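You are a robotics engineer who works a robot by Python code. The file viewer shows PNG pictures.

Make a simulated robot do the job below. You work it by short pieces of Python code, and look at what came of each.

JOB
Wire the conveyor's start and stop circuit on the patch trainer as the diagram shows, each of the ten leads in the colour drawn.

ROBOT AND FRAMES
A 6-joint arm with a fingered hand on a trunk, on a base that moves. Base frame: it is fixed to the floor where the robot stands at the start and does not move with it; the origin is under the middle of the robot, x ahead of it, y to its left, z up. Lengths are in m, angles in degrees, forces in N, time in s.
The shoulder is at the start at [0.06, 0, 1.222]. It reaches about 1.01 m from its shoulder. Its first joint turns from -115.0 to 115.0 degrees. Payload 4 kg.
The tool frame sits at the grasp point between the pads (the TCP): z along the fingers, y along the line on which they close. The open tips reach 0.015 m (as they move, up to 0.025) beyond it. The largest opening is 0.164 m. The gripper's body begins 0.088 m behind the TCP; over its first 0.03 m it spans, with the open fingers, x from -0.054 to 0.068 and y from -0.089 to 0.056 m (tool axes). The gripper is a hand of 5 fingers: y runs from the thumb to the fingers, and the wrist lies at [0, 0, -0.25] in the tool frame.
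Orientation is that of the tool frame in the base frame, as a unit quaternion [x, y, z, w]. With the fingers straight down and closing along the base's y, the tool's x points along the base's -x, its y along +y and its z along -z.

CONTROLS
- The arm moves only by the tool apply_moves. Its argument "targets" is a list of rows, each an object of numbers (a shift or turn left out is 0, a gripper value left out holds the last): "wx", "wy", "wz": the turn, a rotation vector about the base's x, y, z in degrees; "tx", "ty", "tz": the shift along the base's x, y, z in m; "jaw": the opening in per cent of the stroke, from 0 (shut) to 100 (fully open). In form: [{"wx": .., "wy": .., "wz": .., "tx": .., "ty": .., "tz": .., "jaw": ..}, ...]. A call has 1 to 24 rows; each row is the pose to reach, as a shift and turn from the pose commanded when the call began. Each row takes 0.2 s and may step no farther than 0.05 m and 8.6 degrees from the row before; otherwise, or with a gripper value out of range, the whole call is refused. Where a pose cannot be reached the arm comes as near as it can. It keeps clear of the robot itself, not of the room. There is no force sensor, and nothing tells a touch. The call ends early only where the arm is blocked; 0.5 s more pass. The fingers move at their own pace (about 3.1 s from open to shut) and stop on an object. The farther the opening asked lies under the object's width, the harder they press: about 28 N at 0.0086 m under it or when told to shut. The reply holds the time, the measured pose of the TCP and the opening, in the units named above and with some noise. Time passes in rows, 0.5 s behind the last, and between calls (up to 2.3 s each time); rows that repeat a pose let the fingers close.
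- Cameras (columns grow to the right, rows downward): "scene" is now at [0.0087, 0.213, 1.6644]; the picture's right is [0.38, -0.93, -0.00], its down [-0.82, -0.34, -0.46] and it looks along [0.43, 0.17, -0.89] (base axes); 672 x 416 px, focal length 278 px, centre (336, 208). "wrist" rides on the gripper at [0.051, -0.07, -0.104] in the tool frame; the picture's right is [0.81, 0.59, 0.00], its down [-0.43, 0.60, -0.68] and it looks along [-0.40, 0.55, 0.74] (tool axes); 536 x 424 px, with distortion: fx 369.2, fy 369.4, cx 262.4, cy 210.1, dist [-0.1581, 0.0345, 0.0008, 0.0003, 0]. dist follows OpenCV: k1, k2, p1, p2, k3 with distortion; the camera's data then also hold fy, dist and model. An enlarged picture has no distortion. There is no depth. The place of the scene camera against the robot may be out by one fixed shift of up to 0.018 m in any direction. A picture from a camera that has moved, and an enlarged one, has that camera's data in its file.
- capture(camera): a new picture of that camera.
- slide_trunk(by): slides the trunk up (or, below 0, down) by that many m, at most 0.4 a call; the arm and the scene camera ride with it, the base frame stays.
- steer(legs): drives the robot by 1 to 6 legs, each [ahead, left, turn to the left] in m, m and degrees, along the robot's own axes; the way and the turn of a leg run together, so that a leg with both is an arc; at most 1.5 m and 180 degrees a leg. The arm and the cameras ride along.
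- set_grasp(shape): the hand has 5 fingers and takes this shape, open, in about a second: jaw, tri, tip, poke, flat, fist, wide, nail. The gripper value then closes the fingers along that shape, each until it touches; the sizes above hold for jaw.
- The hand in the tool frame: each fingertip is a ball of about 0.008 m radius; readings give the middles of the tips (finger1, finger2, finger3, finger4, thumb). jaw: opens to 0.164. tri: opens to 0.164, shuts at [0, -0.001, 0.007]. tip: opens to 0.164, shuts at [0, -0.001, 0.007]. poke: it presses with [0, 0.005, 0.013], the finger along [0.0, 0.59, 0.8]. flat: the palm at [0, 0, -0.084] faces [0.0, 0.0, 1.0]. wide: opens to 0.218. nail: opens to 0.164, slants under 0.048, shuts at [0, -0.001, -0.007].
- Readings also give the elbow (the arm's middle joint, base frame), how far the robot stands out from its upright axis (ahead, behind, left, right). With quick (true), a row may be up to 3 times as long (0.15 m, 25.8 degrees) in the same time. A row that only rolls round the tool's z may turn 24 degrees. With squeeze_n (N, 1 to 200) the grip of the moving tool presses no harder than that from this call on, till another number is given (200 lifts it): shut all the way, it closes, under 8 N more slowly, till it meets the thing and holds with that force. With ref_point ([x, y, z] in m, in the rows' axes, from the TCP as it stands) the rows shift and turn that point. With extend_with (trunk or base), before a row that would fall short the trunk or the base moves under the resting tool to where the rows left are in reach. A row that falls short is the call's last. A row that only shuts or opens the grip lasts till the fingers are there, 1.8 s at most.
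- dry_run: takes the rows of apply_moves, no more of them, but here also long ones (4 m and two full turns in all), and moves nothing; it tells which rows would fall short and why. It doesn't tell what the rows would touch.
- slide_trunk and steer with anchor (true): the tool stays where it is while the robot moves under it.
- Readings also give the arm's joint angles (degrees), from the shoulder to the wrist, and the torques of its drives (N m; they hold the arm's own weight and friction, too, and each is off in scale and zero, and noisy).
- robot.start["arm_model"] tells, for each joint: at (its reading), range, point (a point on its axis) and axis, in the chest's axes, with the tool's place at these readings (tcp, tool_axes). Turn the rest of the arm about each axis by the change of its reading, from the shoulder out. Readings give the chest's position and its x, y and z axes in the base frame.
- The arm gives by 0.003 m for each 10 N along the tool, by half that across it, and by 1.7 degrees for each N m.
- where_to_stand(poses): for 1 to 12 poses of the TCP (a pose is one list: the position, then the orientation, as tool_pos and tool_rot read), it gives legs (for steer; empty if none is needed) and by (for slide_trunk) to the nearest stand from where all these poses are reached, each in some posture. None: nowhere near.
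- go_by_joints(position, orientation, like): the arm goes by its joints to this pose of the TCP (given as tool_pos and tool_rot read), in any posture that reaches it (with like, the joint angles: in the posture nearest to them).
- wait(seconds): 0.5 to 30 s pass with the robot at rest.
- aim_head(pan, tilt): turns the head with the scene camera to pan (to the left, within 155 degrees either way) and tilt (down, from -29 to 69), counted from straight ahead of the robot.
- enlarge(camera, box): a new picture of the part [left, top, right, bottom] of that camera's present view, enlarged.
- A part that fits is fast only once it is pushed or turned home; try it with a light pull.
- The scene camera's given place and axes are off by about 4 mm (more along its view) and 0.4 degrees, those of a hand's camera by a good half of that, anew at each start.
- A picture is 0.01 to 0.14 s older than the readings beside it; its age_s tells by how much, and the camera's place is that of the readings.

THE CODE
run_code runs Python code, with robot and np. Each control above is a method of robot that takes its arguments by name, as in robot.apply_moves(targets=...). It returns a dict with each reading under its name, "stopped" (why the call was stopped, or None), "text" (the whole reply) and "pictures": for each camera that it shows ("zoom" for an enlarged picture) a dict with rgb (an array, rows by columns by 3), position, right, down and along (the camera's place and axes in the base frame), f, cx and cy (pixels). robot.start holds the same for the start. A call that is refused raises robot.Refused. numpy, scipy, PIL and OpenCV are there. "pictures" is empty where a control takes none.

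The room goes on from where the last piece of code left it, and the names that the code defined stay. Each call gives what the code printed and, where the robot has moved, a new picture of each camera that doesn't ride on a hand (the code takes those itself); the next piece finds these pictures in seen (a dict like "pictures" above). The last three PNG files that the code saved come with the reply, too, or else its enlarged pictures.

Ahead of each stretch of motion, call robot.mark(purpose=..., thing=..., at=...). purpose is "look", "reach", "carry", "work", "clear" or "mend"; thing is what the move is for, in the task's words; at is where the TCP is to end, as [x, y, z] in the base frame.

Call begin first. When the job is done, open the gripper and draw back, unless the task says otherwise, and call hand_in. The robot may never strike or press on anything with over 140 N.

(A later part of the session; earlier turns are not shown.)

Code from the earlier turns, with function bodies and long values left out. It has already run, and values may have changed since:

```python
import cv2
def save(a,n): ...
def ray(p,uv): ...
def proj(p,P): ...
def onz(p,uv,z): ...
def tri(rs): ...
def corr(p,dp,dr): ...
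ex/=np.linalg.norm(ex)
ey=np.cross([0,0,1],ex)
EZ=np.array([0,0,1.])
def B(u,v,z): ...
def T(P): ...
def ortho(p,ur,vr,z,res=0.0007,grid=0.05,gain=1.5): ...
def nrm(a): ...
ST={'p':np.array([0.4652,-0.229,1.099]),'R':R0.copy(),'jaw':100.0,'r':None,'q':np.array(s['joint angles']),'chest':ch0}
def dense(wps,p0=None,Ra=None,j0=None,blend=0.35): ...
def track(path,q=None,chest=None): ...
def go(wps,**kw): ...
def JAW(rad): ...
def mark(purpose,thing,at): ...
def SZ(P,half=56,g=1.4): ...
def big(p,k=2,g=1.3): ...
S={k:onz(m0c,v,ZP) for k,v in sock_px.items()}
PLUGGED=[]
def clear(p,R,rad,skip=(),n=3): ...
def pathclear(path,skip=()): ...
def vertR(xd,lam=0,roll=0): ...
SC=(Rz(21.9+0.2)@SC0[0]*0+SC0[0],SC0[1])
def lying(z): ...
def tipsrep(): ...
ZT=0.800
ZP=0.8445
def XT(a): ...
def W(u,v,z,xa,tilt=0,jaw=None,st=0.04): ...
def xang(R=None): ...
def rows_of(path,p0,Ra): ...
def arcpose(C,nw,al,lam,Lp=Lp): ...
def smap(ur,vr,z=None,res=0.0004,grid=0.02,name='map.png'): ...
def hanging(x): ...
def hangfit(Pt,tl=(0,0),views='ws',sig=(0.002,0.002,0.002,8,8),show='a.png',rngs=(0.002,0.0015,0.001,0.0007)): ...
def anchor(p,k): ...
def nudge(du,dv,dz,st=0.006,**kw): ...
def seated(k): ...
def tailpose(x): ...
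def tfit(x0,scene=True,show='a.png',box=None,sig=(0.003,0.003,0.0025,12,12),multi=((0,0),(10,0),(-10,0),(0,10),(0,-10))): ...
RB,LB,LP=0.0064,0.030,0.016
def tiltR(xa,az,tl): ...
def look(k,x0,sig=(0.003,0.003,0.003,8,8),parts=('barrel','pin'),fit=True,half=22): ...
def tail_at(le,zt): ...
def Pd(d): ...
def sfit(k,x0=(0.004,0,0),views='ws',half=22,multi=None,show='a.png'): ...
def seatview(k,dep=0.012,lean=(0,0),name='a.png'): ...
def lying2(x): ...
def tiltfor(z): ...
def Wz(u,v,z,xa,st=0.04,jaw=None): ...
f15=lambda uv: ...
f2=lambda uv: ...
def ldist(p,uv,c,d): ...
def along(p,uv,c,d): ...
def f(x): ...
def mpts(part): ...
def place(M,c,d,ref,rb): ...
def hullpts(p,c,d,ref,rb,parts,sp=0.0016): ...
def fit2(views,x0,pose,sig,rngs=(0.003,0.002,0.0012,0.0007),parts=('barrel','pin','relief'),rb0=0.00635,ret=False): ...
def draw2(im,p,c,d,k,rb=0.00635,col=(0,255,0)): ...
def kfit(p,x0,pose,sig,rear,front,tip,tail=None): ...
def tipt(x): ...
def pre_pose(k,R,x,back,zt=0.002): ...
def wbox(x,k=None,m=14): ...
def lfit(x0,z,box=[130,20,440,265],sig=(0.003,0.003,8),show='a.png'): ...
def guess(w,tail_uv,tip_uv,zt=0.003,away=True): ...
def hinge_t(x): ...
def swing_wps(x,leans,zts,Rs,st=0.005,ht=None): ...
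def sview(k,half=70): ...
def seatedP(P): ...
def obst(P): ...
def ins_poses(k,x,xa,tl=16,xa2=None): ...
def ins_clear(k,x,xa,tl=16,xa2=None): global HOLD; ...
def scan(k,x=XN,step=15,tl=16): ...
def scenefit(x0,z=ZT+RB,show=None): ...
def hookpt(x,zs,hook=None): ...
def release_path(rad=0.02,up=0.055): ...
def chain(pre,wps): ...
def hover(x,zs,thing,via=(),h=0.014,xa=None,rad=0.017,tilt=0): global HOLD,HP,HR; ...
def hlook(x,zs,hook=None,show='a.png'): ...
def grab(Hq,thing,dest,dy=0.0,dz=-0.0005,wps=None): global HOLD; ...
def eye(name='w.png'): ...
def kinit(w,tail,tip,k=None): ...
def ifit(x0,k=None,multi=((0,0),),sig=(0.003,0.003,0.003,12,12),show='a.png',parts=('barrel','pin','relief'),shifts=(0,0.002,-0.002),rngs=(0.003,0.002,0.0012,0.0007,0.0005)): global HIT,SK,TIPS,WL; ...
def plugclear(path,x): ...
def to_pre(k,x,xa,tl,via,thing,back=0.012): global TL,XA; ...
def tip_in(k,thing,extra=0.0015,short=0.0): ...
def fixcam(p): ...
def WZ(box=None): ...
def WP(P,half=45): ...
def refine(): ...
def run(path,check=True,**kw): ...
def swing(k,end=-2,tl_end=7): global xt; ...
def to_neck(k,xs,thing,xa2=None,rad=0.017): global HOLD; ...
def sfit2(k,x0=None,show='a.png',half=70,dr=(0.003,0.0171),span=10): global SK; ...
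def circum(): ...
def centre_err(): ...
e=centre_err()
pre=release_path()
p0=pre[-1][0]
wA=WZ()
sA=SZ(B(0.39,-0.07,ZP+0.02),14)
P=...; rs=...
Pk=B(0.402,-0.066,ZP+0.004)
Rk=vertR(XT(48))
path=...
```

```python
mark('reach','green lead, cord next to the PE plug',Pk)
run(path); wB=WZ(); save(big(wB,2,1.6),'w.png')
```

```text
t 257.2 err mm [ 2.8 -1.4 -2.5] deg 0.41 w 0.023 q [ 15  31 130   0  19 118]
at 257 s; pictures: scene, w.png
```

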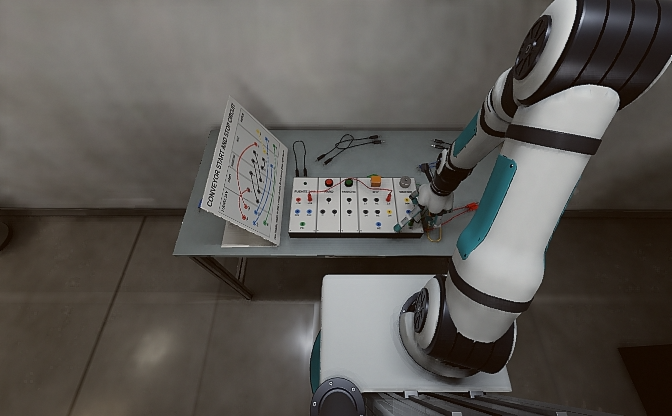

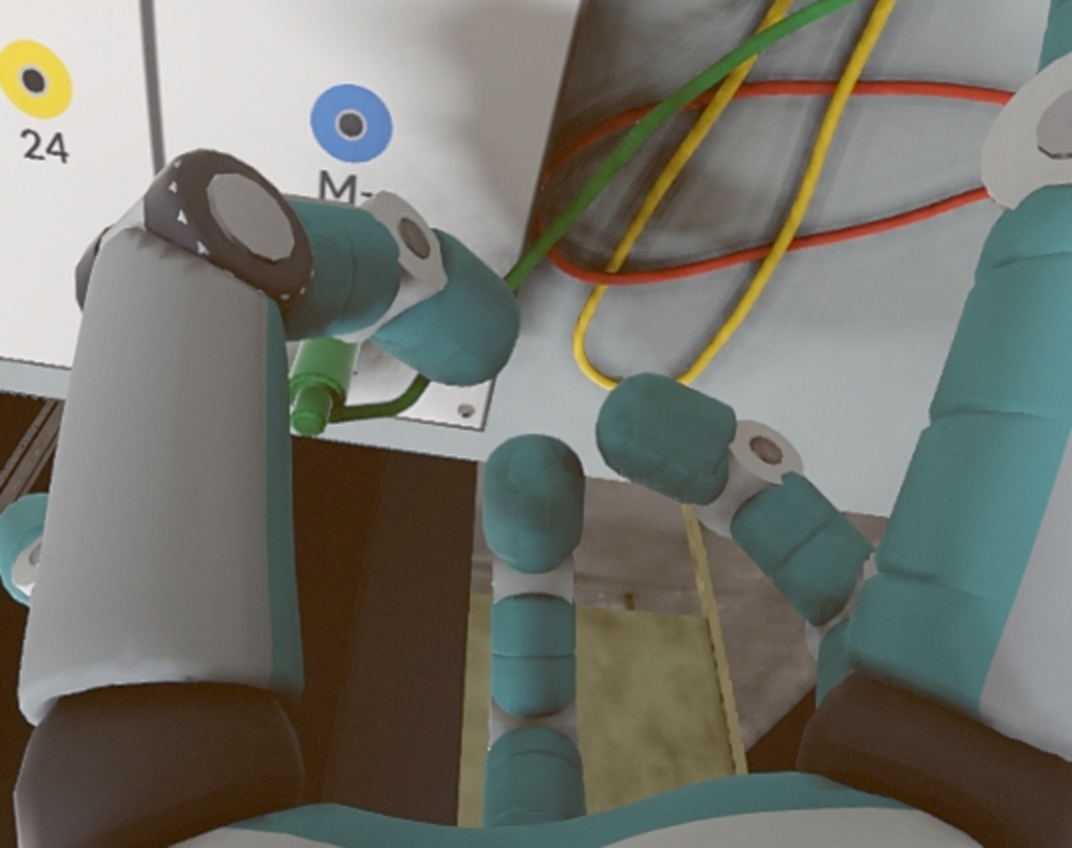

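```python
def tri_curve(wa,pa,wb,pb,zr=(ZT,ZP+0.06)):
    pb=np.array([f2(p) for p in pb]); d=np.concatenate([np.linspace(a,b,40) for a,b in zip(pb[:-1],pb[1:])]); o=[]
    for uv in pa:
        zs=np.arange(zr[0],zr[1],0.0005); Pq=np.array([onz(wa,f2(uv),z) for z in zs]); e=np.linalg.norm(proj(wb,Pq)[:,None]-d[None],axis=2).min(1); i=np.argmin(e); o.append(Pq[i]); print(uv,np.round(T(Pq[i]),4),'%.1f'%e[i])
    return np.array(o)
C=tri_curve(wA,[(518,183),(514,230),(510,280),(487,390)],wB,[(345,413),(400,408),(425,378),(512,282),(550,238),(600,180),(650,122),(700,85),(760,42),(850,0)])
```

```text
(518, 183) [ 0.3824 -0.0912  0.8615] 0.1
(514, 230) [ 0.3928 -0.0762  0.854 ] 0.2
(510, 280) [ 0.4063 -0.0567  0.8435] 0.2
(487, 390) [ 0.4483 -0.0065  0.8225] 0.4
at 257 s; pictures: none, as the robot has not moved
```

```python
Rk=vertR(XT(55)); off=ST['p']-ST['pm']; off[2]=0; Pk=B(0.3972,-0.0698,ZP+0.0035)+off
print(clear(Pk-off,Rk,0.018,skip=('box',)))
mark('reach','green lead, cord next to the PE plug',Pk)
run(dense([(Pk+0.012*EZ,Rk,JAW(0.018),0.014),(Pk,Rk,None,0.006)])+[(Pk,Rk,0)],squeeze_n=7); HOLD=True; tipsrep()
w=WZ(); a=big(w,1.4,1.6)
mark('work','green lead, run the cord through the fingers',B(0.44,0.13,1.2))
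go([(Pk+0.015*EZ+0.004*XT(55),Rk,0,0.008),(B(0.425,-0.025,0.895),Rk,0,0.015)]); tipsrep()
w=WZ(); save(np.hstack([a,big(w,1.4,1.6)]),'w.png')
```

```text
[(0.0179, 'plug PER', 'f270'), (0.033, 'bench', 'tip54'), (0.0487, 'motor', 'tip-18')]
t 259.5 err mm [ 2.5 -0.9  0.3] deg 0.58 w 0.0002 q [ 14  36 130  -1  14 112]
tips r [118.5   6.4   6.4 117.8   9.9] az [ -17.8   38.7  138.8 -161.7  -83. ] z [-10.6  -2.4  -4.1  -9.7  -5. ] tcp [ 0.3969 -0.0692  0.8483] tq [-1.04, -21.91, -0.26, -3.01]
t 261.9 err mm [-0.9 -0.9  1.3] deg 0.47 w 0.0002 q [ 16  32 123   0  25 109]
tips r [95.1  4.7  6.9 94.   6.7] az [ -18.2   35.4  155.3 -161.9  -83.2] z [ 4.5 -5.2 -5.8  5.1 -5.3] tcp [ 0.4241 -0.0259  0.8963] tq [-1.06, -25.77, -0.48, -5.12]
at 262 s; pictures: scene, w.png
```

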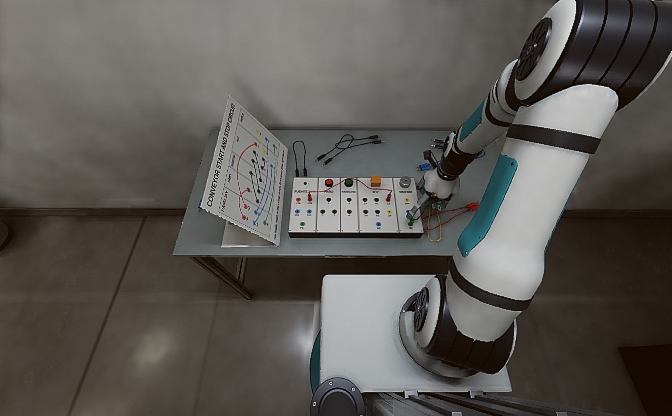

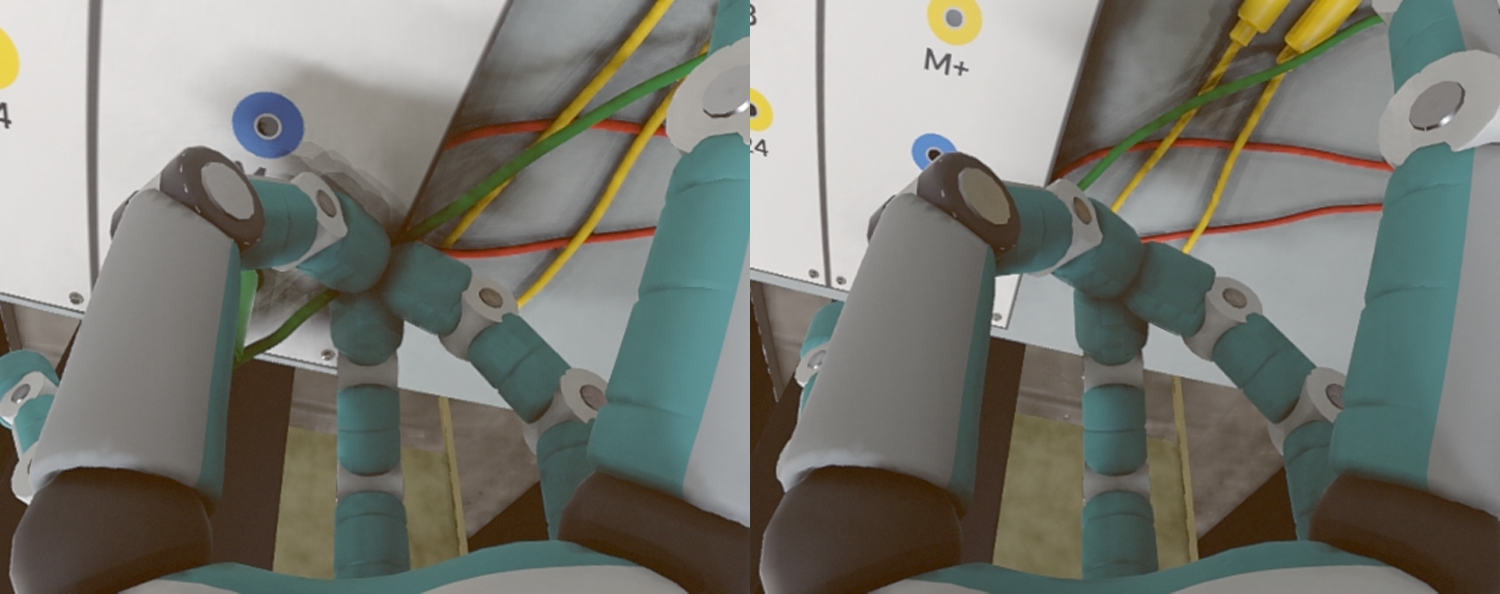

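```python
mark('mend','green lead, second plug lying against the trainer',B(0.2,0.19,0.82))
path=dense([(B(0.40,0.06,0.94),vertR(XT(65)),JAW(0.017),0.04),(B(0.27,0.17,0.94),vertR(XT(110)),None,0.04)]); HOLD=False; print(len(path),pathclear(path))
run(path); wC=WZ(); save(big(wC,2,1.7),'w.png')
s=SZ(S['PER']+0.015*EZ,22); save(big(s,1.3,1.6),'s.png')
```

```text
9 [((0.0433, 'plug PER', 'tip198'), 0), ((0.0465, 'shaft', 'tip270'), 2)]
t 264.9 err mm [-0.4  0.1 -1.9] deg 0.19 w 0.0184 q [-3 46 87  0 47 74]
at 265 s; pictures: scene, w.png, s.png
```

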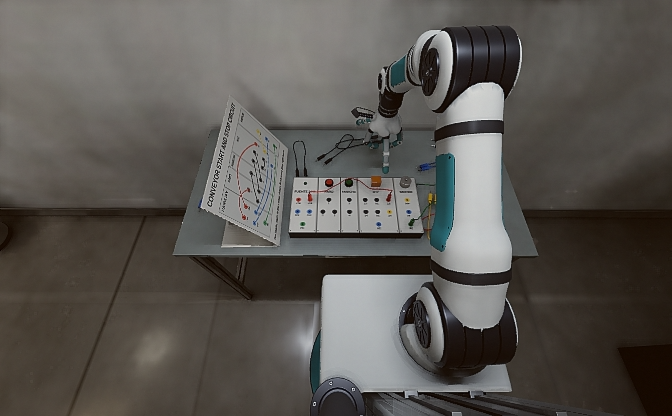

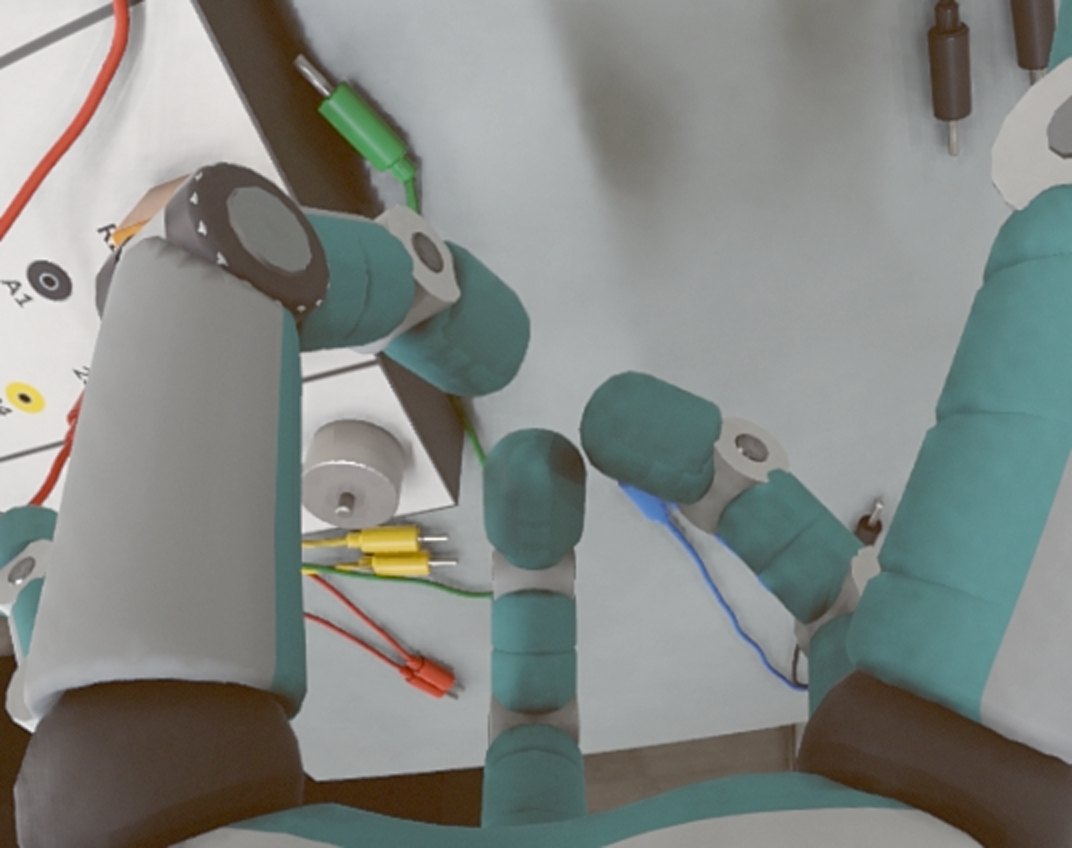

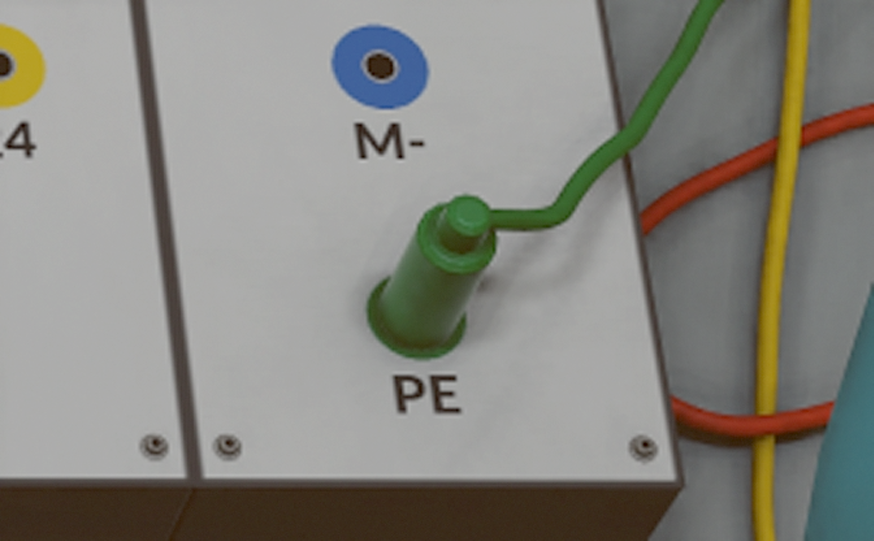

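```python
for uv in((297,58),(365,130),(405,172),(415,208),(458,400),(484,465),(490,595),(420,582),(320,568)): print(uv,np.round(T(onz(wC,f2(uv),ZT+(0.0064 if uv[1]<200 else 0.002))),4))
print('wall foot',[np.round(T(onz(wC,f2(uv),ZT)),4) for uv in((280,0),(463,425))], 'top',[np.round(T(onz(wC,f2(uv),ZP)),4) for uv in((195,0),(456,504))])
save(ortho(wC,(0.15,0.55),(0.03,0.25),ZT+0.003,res=0.0004,grid=0.02),'a.png')
```

```text
(297, 58) [0.2278 0.1066 0.8064]
(365, 130) [0.2563 0.1178 0.8064]
(405, 172) [0.274  0.125  0.8064]
(415, 208) [0.2896 0.1221 0.802 ]
(458, 400) [0.3799 0.1069 0.802 ]
(484, 465) [0.4219 0.1051 0.802 ]
(490, 595) [0.5264 0.0745 0.802 ]
(420, 582) [0.5033 0.0403 0.802 ]
(320, 568) [ 0.4762 -0.0092  0.802 ]
wall foot [array([0.2108, 0.1069, 0.8   ]), array([0.3964, 0.1033, 0.8   ])] top [array([0.1984, 0.1017, 0.8445]), array([0.3987, 0.1022, 0.8445])]
at 265 s; pictures: a.png
```

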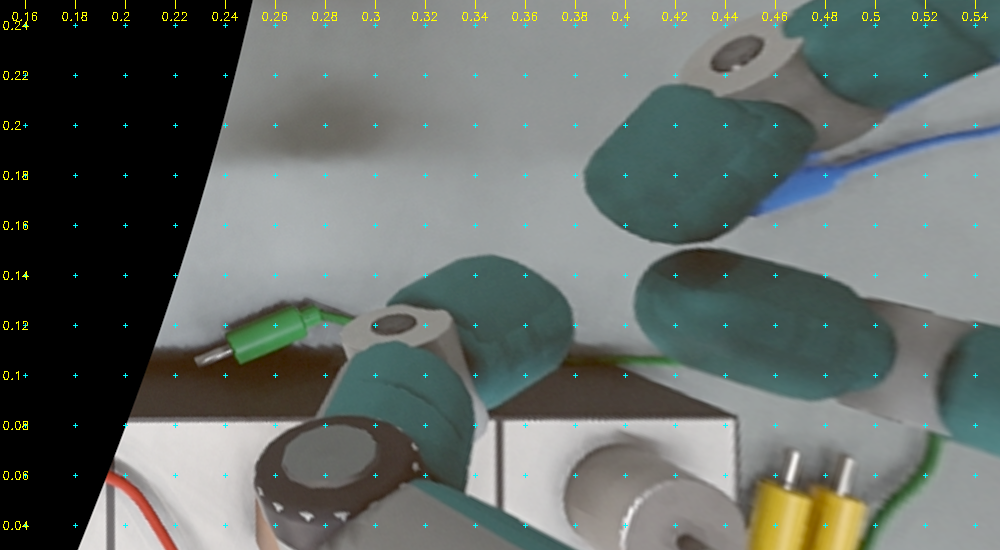

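```python
Pk=B(0.46,0.105,ZT+0.003); Rk=vertR(XT(0))
for HOLD in(True,False): print(clear(Pk,Rk,0.016,skip=('bench',)))
path=dense([(B(0.40,0.15,0.92),vertR(XT(35)),JAW(0.016),0.04),(Pk+0.055*EZ,Rk,None,0.03),(Pk+0.02*EZ,Rk,None,0.018)]); print(len(path),pathclear(path),track(path)[1:])
mark('reach','green lead, cord at the trainer corner',Pk)
run(path); w=WZ(); save(big(w,2,1.7),'w.png')
def omap(w,ur,vr,z,marks=(),name='a.png',res=0.0002,grid=0.01):
    im=ortho(w,ur,vr,z,res=res,grid=grid,gain=1.8)
    for P in marks: t=T(P); cv2.circle(im,(int((t[0]-ur[0])/res),int((vr[1]-t[1])/res)),5,(255,255,0),1)
    save(im,name)
omap(w,(0.39,0.55),(0.04,0.18),ZT+0.002,[ST['pm']])
```

```text
[(0.0119, 'box', 'f126'), (0.028, 'motor', 'f198'), (0.044, 'shaft', 'f198')]
[(0.0119, 'box', 'f126'), (0.0271, 'motor', 'f198'), (0.0431, 'shaft', 'f198')]
17 [((0.008, 'bench', 'tip54'), 16), ((0.025, 'bench', 'tip54'), 15)] (np.float64(6.148475193292029), np.float64(8.149944564263592))
t 268.8 err mm [ 2.9 -0.1 -1.6] deg 0.53 w 0.0165 q [ 16  54  93   0  33 164]
at 269 s; pictures: scene, w.png, a.png
```

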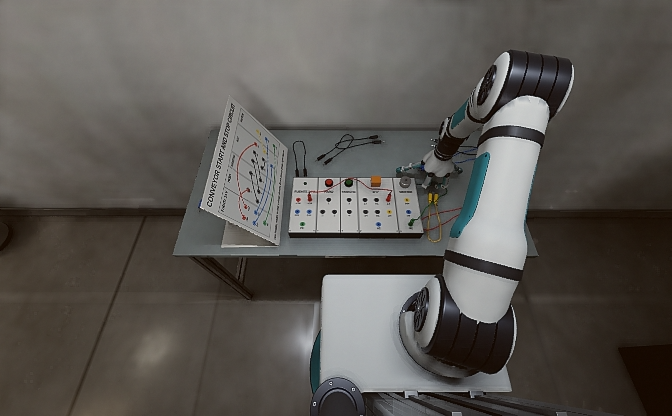

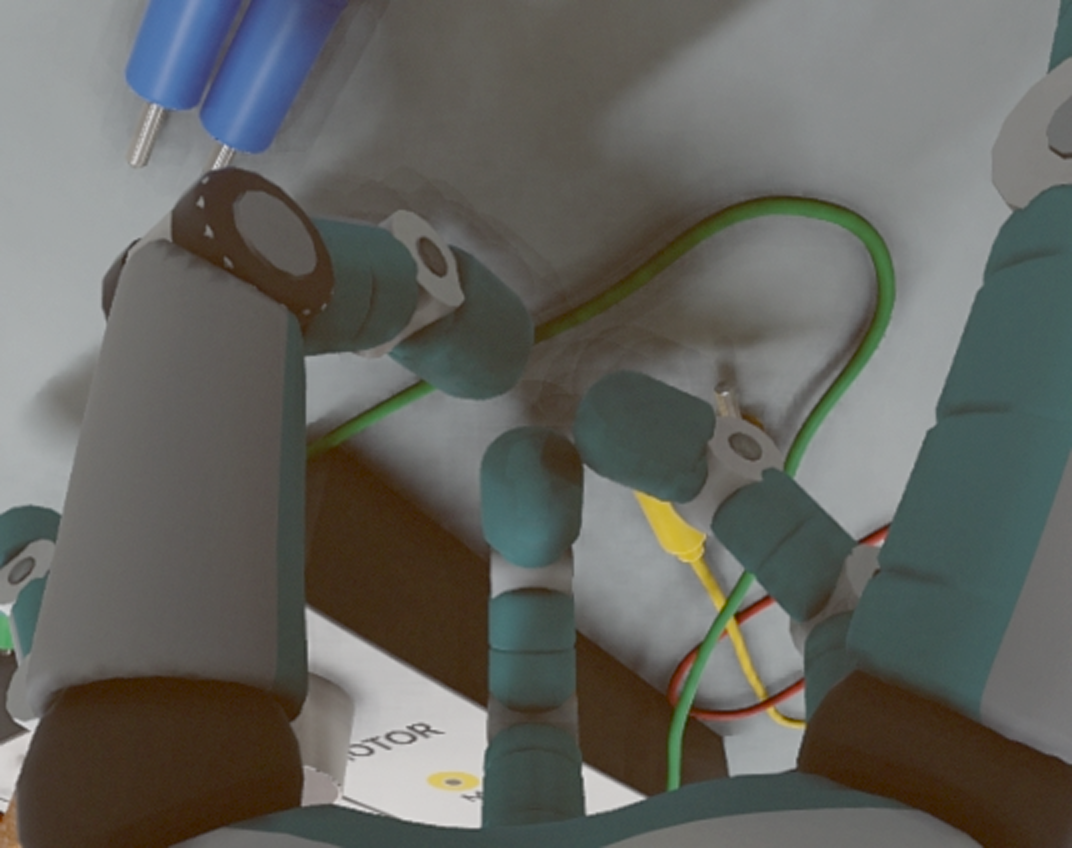

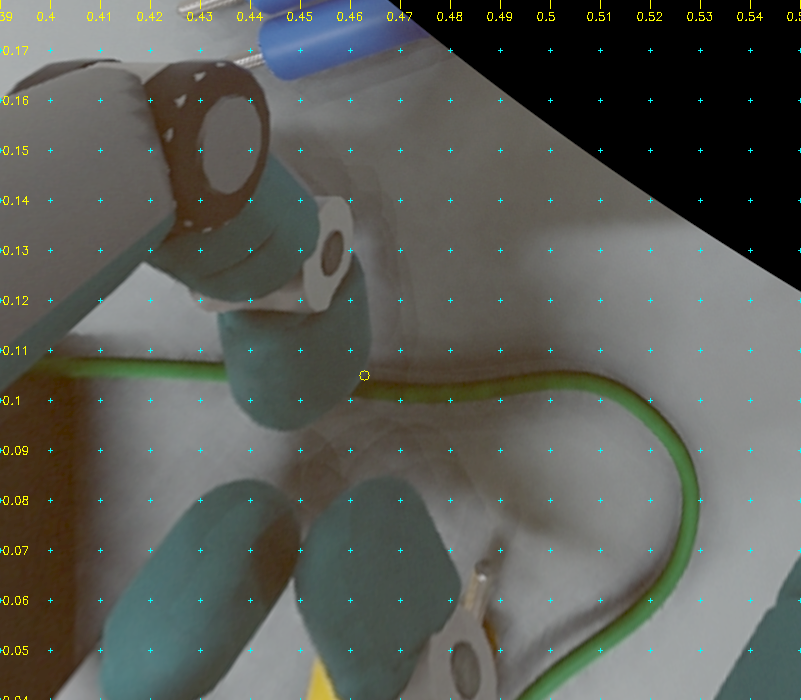

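```python
grab(B(0.456,0.1032,ZT+0.003),'green lead, second plug',B(0.15,-0.06,1.09),wps=[W(0.455,0.12,0.90,2,0,0,0.025),W(0.445,0.125,0.99,6,0,0,0.025),W(0.44,0.11,1.07,12,8,0,0.022)])
w=eye(); s=SZ(B(0.43,0.11,0.92),60); save(big(s,1.5,1.6),'s.png')
```

```text
t 271.3 err mm [ 2.  -1.4  1.5] deg 0.44 w 0.0 q [ 16  56  92   0  31 165]
tips r [118.5   8.6   7.5 118.3   6.6] az [ -17.7   47.4  148.  -162.5  -90. ] z [-11.6  -5.8  -3.6 -11.2  -4.8] tcp [0.4551 0.1019 0.804 ] tq [-0.66, -32.31, -0.35, -6.34]
t 274.8 err mm [ 3. -1. -1.] deg 0.28 w 0.0 q [ 14  24 102   0  46 154]
at 278 s; pictures: scene, w.png, s.png
```

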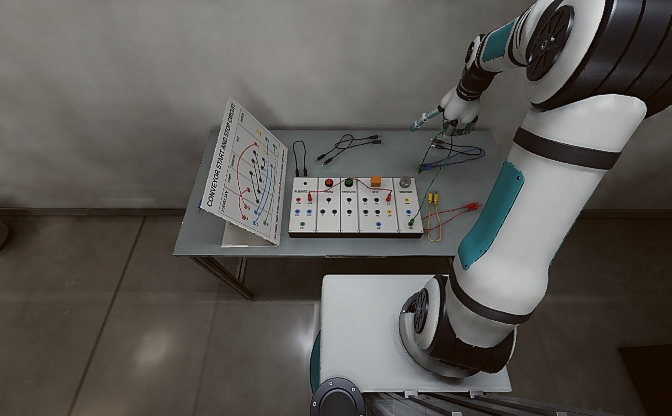

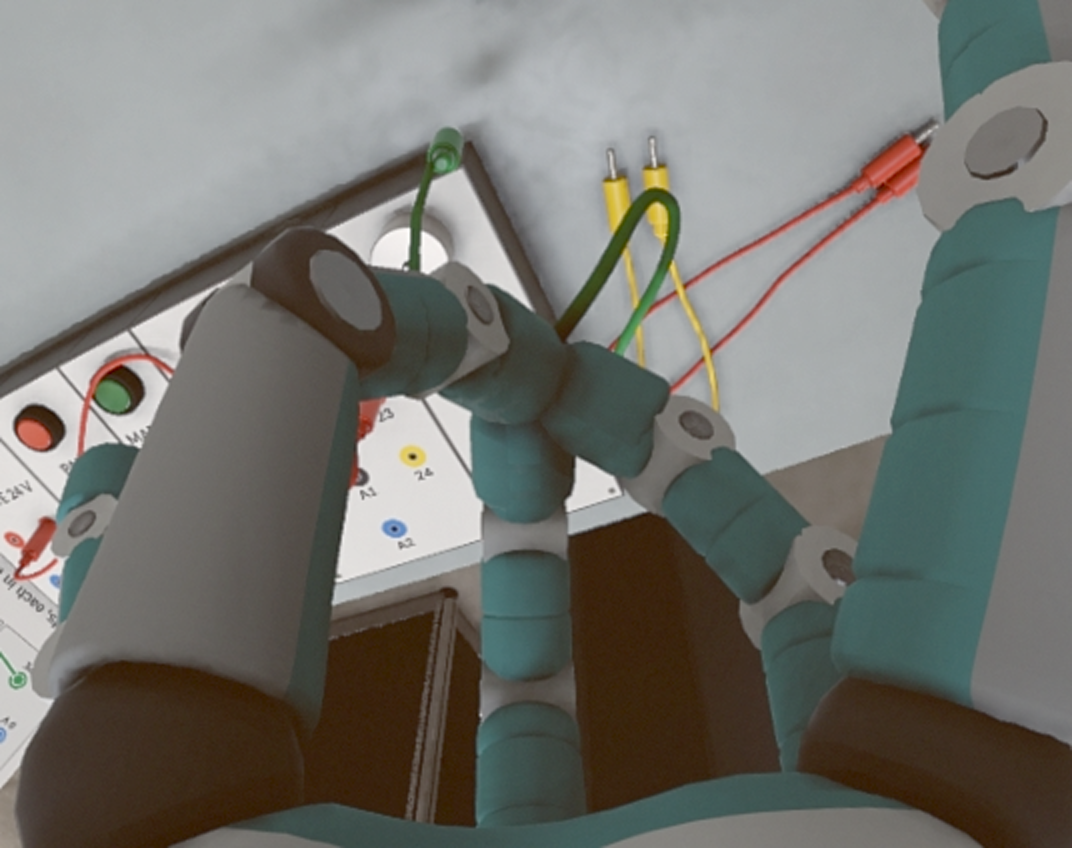

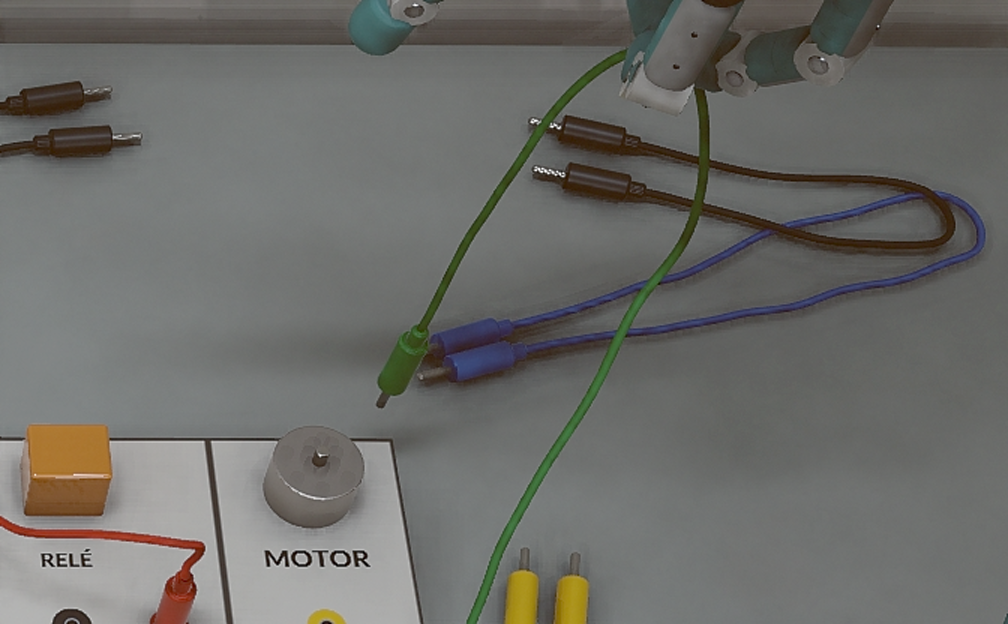

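```python
wps=[W(0.43,0.06,1.14,15,12,0,0.025),W(0.38,-0.01,1.155,20,16,0,0.03),W(0.26,-0.04,1.14,30,16,0,0.03),W(0.165,-0.035,1.10,38,12,0,0.022),W(0.155,-0.035,1.08,38,10,0,0.01)]
path=dense(wps); H=S['PER']+0.03*EZ; print(len(path),track(path)[1:],max(np.linalg.norm(p-H) for p,_,_ in path))
mark('carry','green lead, second plug',wps[-1][0])
run(path); w=eye(); s=SZ(B(0.15,-0.06,0.92),70); save(big(s,1.5,1.6),'s.png')
```

```text
18 (np.float64(5.000628815543877), np.float64(7.750658245105779)) 0.30370552456636407
t 282.5 err mm [ 1.5 -1.2 -0.5] deg 0.36 w 0.0 q [-20   3 130   0  37 163]
at 286 s; pictures: scene, w.png, s.png
```

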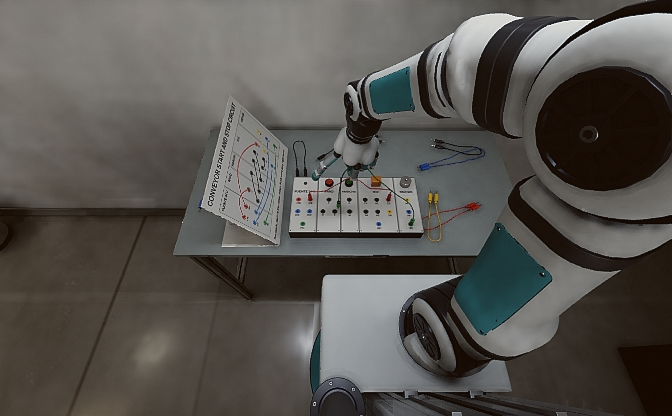

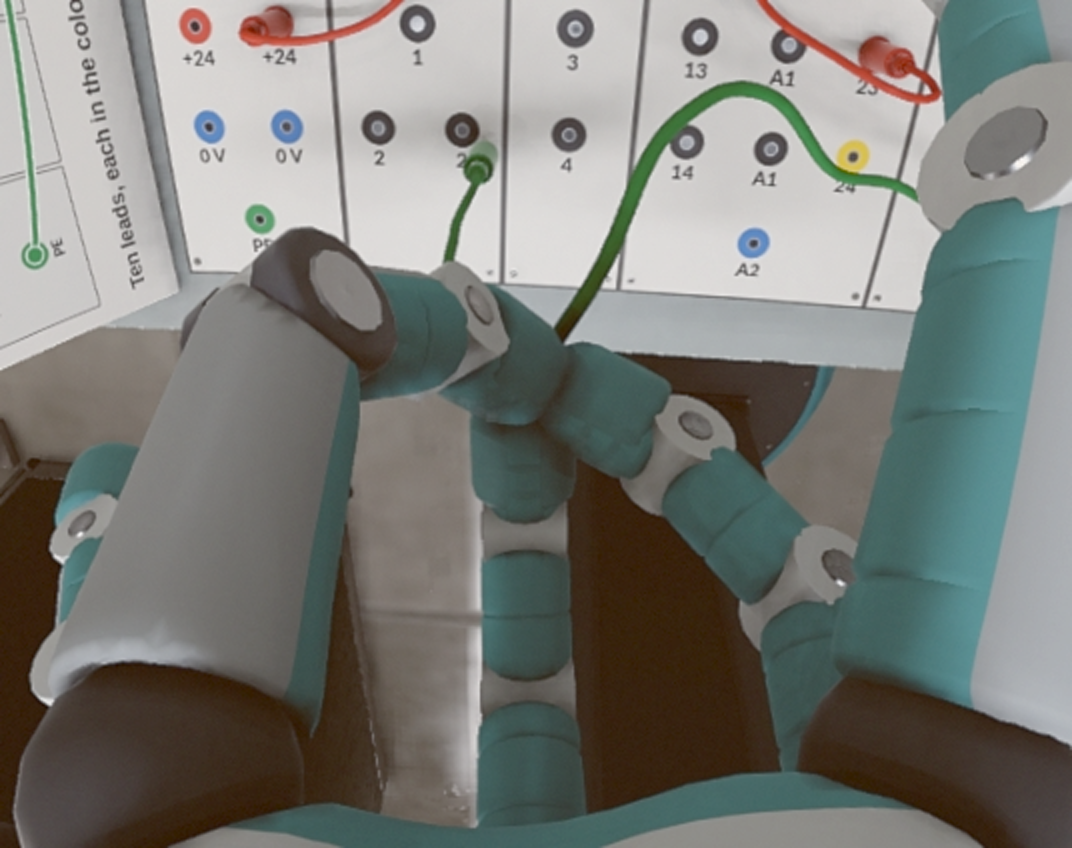

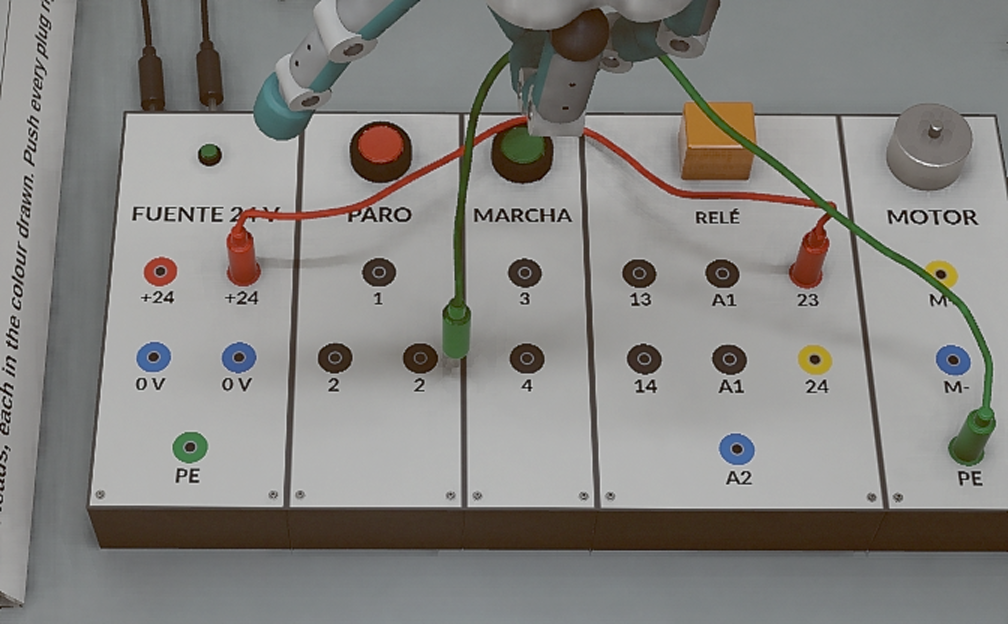

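```python
wps=[W(0.162,-0.044,1.068,38,9,0,0.008),W(0.195,-0.052,1.035,36,7,0,0.016),W(0.245,-0.06,0.975,30,3,0,0.025),W(0.275,-0.065,0.925,26,0,0,0.02)]
path=dense(wps); print(track(path)[1:],pathclear(path))
mark('carry','green lead, second plug',wps[-1][0]); run(path)
s=SZ(B(0.22,-0.06,0.87),70); save(big(s,1.5,1.6),'s.png'); w=eye()
```

```text
(np.float64(2.742627217211364), np.float64(10.019256489703082)) [((0.047, 'plug 23', 'tip-18'), 11), ((0.0531, 'plug 23', 'tip-18'), 10)]
t 289.0 err mm [1.  1.5 0. ] deg 0.22 w 0.0 q [ -4  23 133   0  24 158]
at 289 s; pictures: scene, s.png, w.png
```

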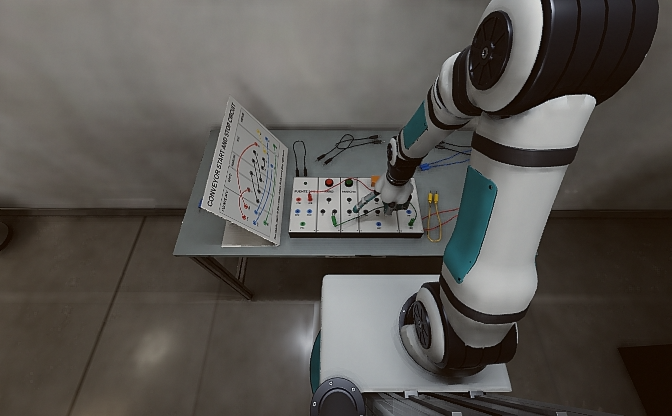

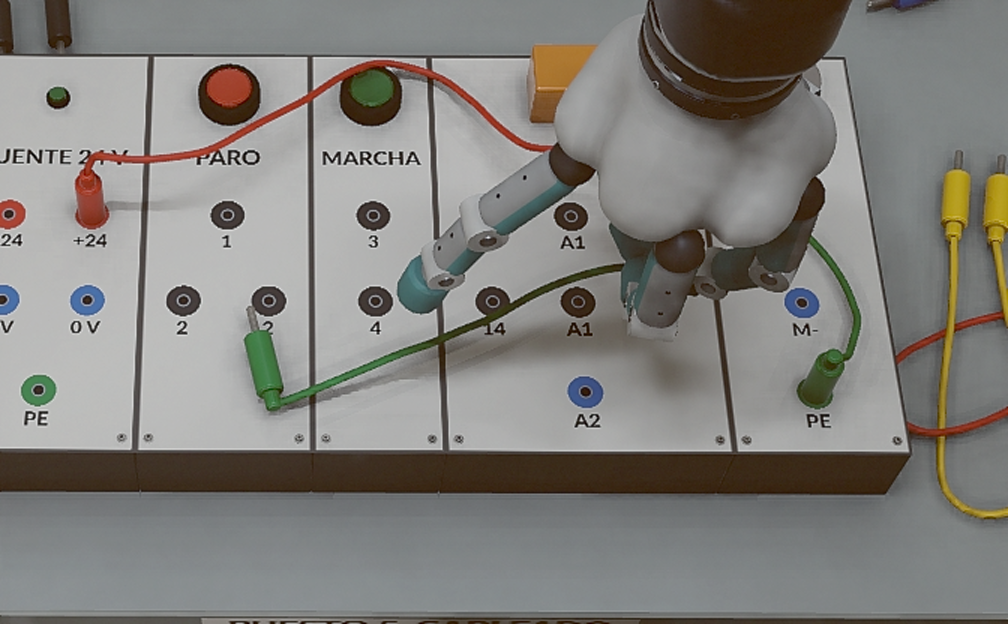

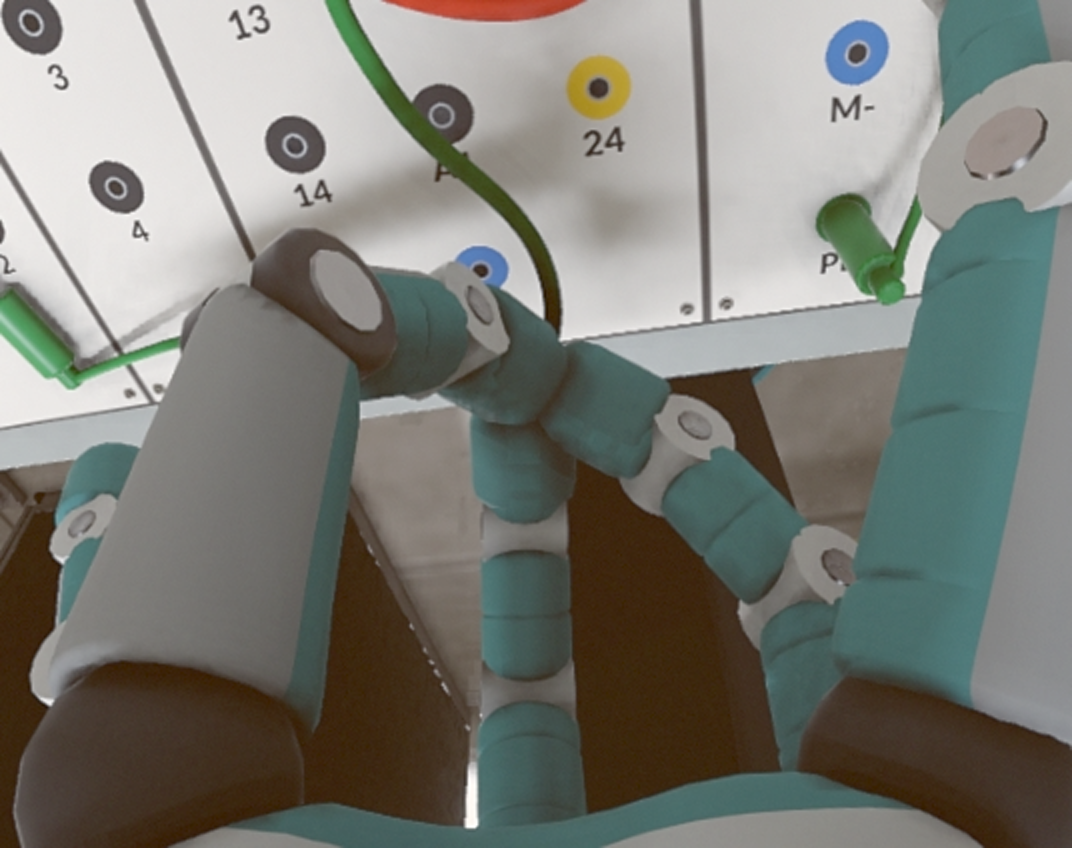

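```python
xg=scenefit([0.106,-0.073,102],z=ZP+RB)
p0=ST['p'].copy(); R0=ST['R'].copy(); HOLD=False
Pg=B(xg[0],xg[1],ZP+0.0035)-0.003*XT(xg[2]); Rg=vertR(XT(xg[2])); 
for HOLD in(True,False): print(clear(Pg,Rg,0.021,skip=('box',)))
mark('clear','green cord',p0+0.01*EZ)
run([(p0-0.012*EZ,R0,0),(p0-0.02*EZ,R0,JAW(0.021)),(p0-0.02*EZ,R0,JAW(0.021))])
path=dense([(B(0.22,-0.085,0.935),vertR(XT(50)),None,0.03),(Pg+0.055*EZ,Rg,None,0.035),(Pg+0.028*EZ,Rg,None,0.018)]); print(len(path),pathclear(path))
mark('mend','green lead, turn the second plug straight',Pg)
run(path)
xg,Hq=hlook(xg,ZP)
s=SZ(B(0.22,-0.06,0.87),70); save(big(s,1.5,1.6),'s.png')
```

```text
scene [  0.1098  -0.0697 102.7994] sc 0.35
[(0.019, 'plug +24R', 'tip-18'), (0.033, 'bench', 'tip54'), (0.0477, 'paro', 'tip-18')]
[(0.0143, 'plug +24R', 'f-18'), (0.033, 'bench', 'tip54'), (0.0377, 'paro', 'tip-18')]
t 290.2 err mm [ 0.6 -0.3  0.3] deg 0.23 w 0.0245 q [ -4  26 133   0  21 158]
12 [((0.0165, 'box', 'tip54'), 11), ((0.0245, 'plug +24R', 'tip-18'), 10)]
t 293.1 err mm [ 1.7 -0.6 -2.4] deg 0.26 w 0.026 q [-28  34 125   0  21 105]
plug [  0.1139  -0.0758 109.9039] sc 0.25 hook in tool [-42.8   6.2  26.2]
at 293 s; pictures: scene, a.png, s.png
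```

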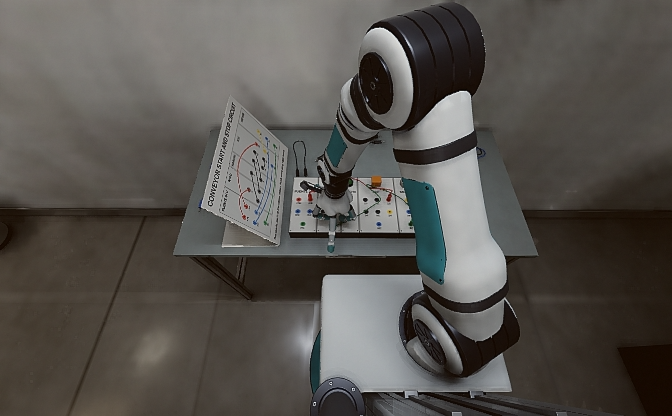

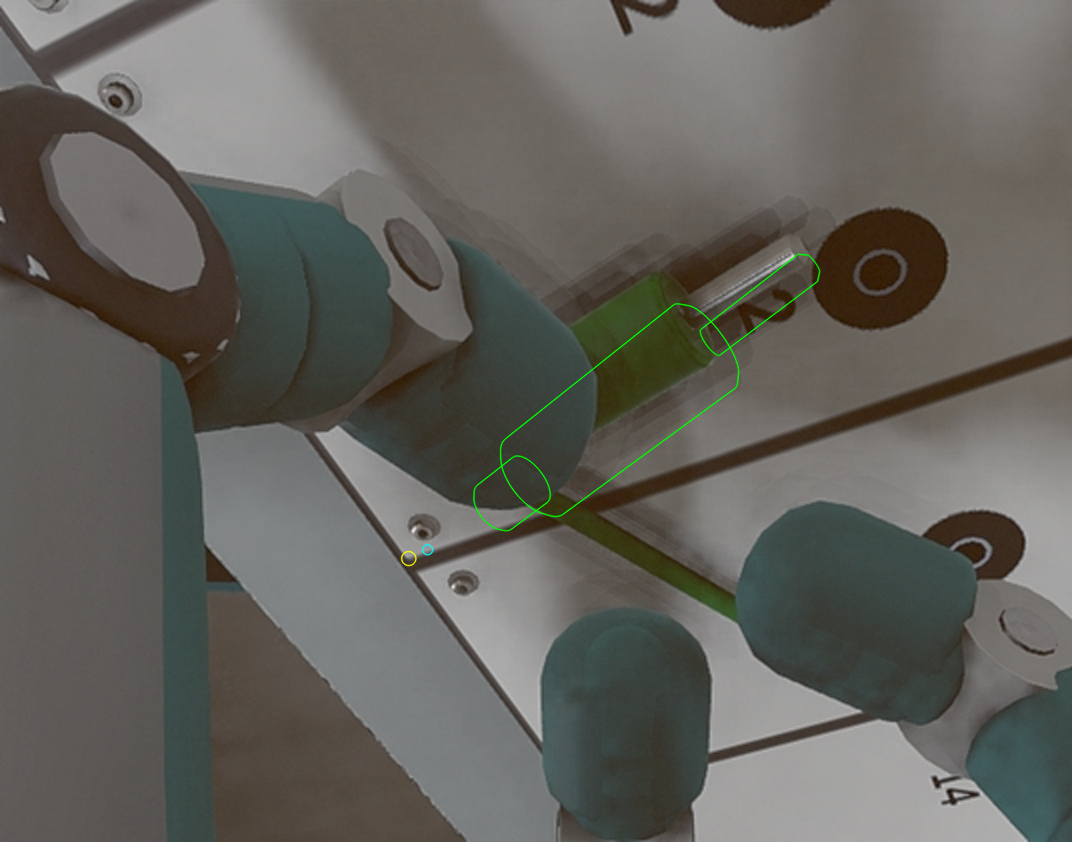

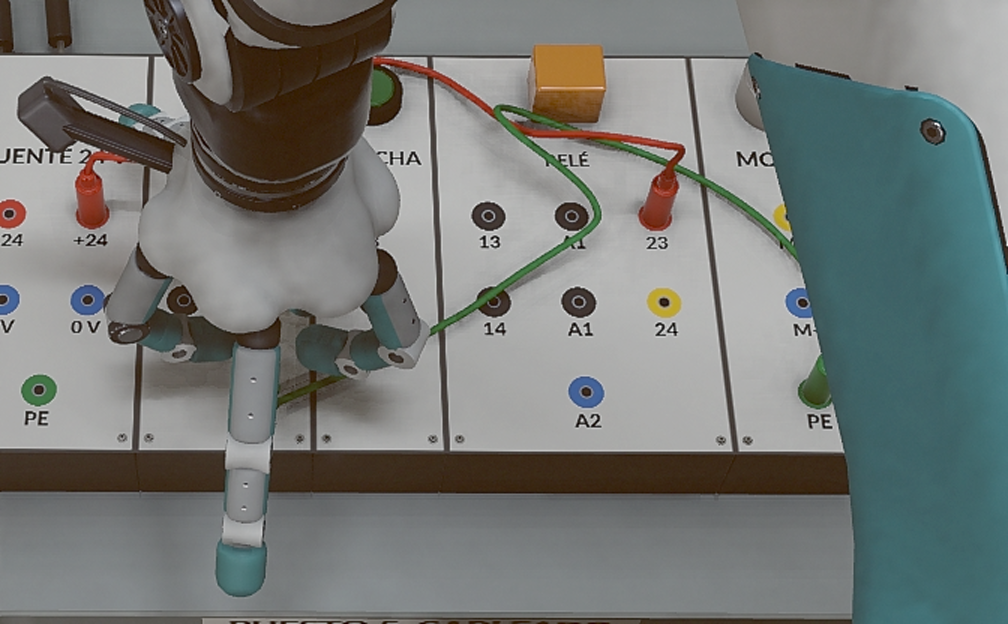

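```python
a=onz(WL,f2((803,248)),ZP+RB); b=onz(WL,f2((686,318)),ZP+RB); print(T(a),T(b),np.linalg.norm(a-b))
d=nrm(a-b); az=np.degrees(np.arctan2(d@ey,d@ex)); c=b-0.0155*d; print(T(c),az)
x,sc,rb=fit2([WL],[*T(c)[:2],az],lying(ZP+RB),(0.001,0.001,3),rngs=(0.001,0.0007,0.0005)); print(x)
im=big(WL,2,1.6); draw2(im,WL,*lying(ZP+RB)(x),2); save(im,'a.png')
s=SZ(B(0.28,0.03,0.87),22); save(big(s,1.5,1.6),'s.png')
```

```text
[ 0.1011 -0.0474  0.8509] [ 0.1044 -0.0628  0.8509] 0.015689035974008902
[ 0.1077 -0.0779  0.8509] 102.09058232516134
[  0.1071  -0.0775 101.5223]
at 293 s; pictures: a.png, s.png
```

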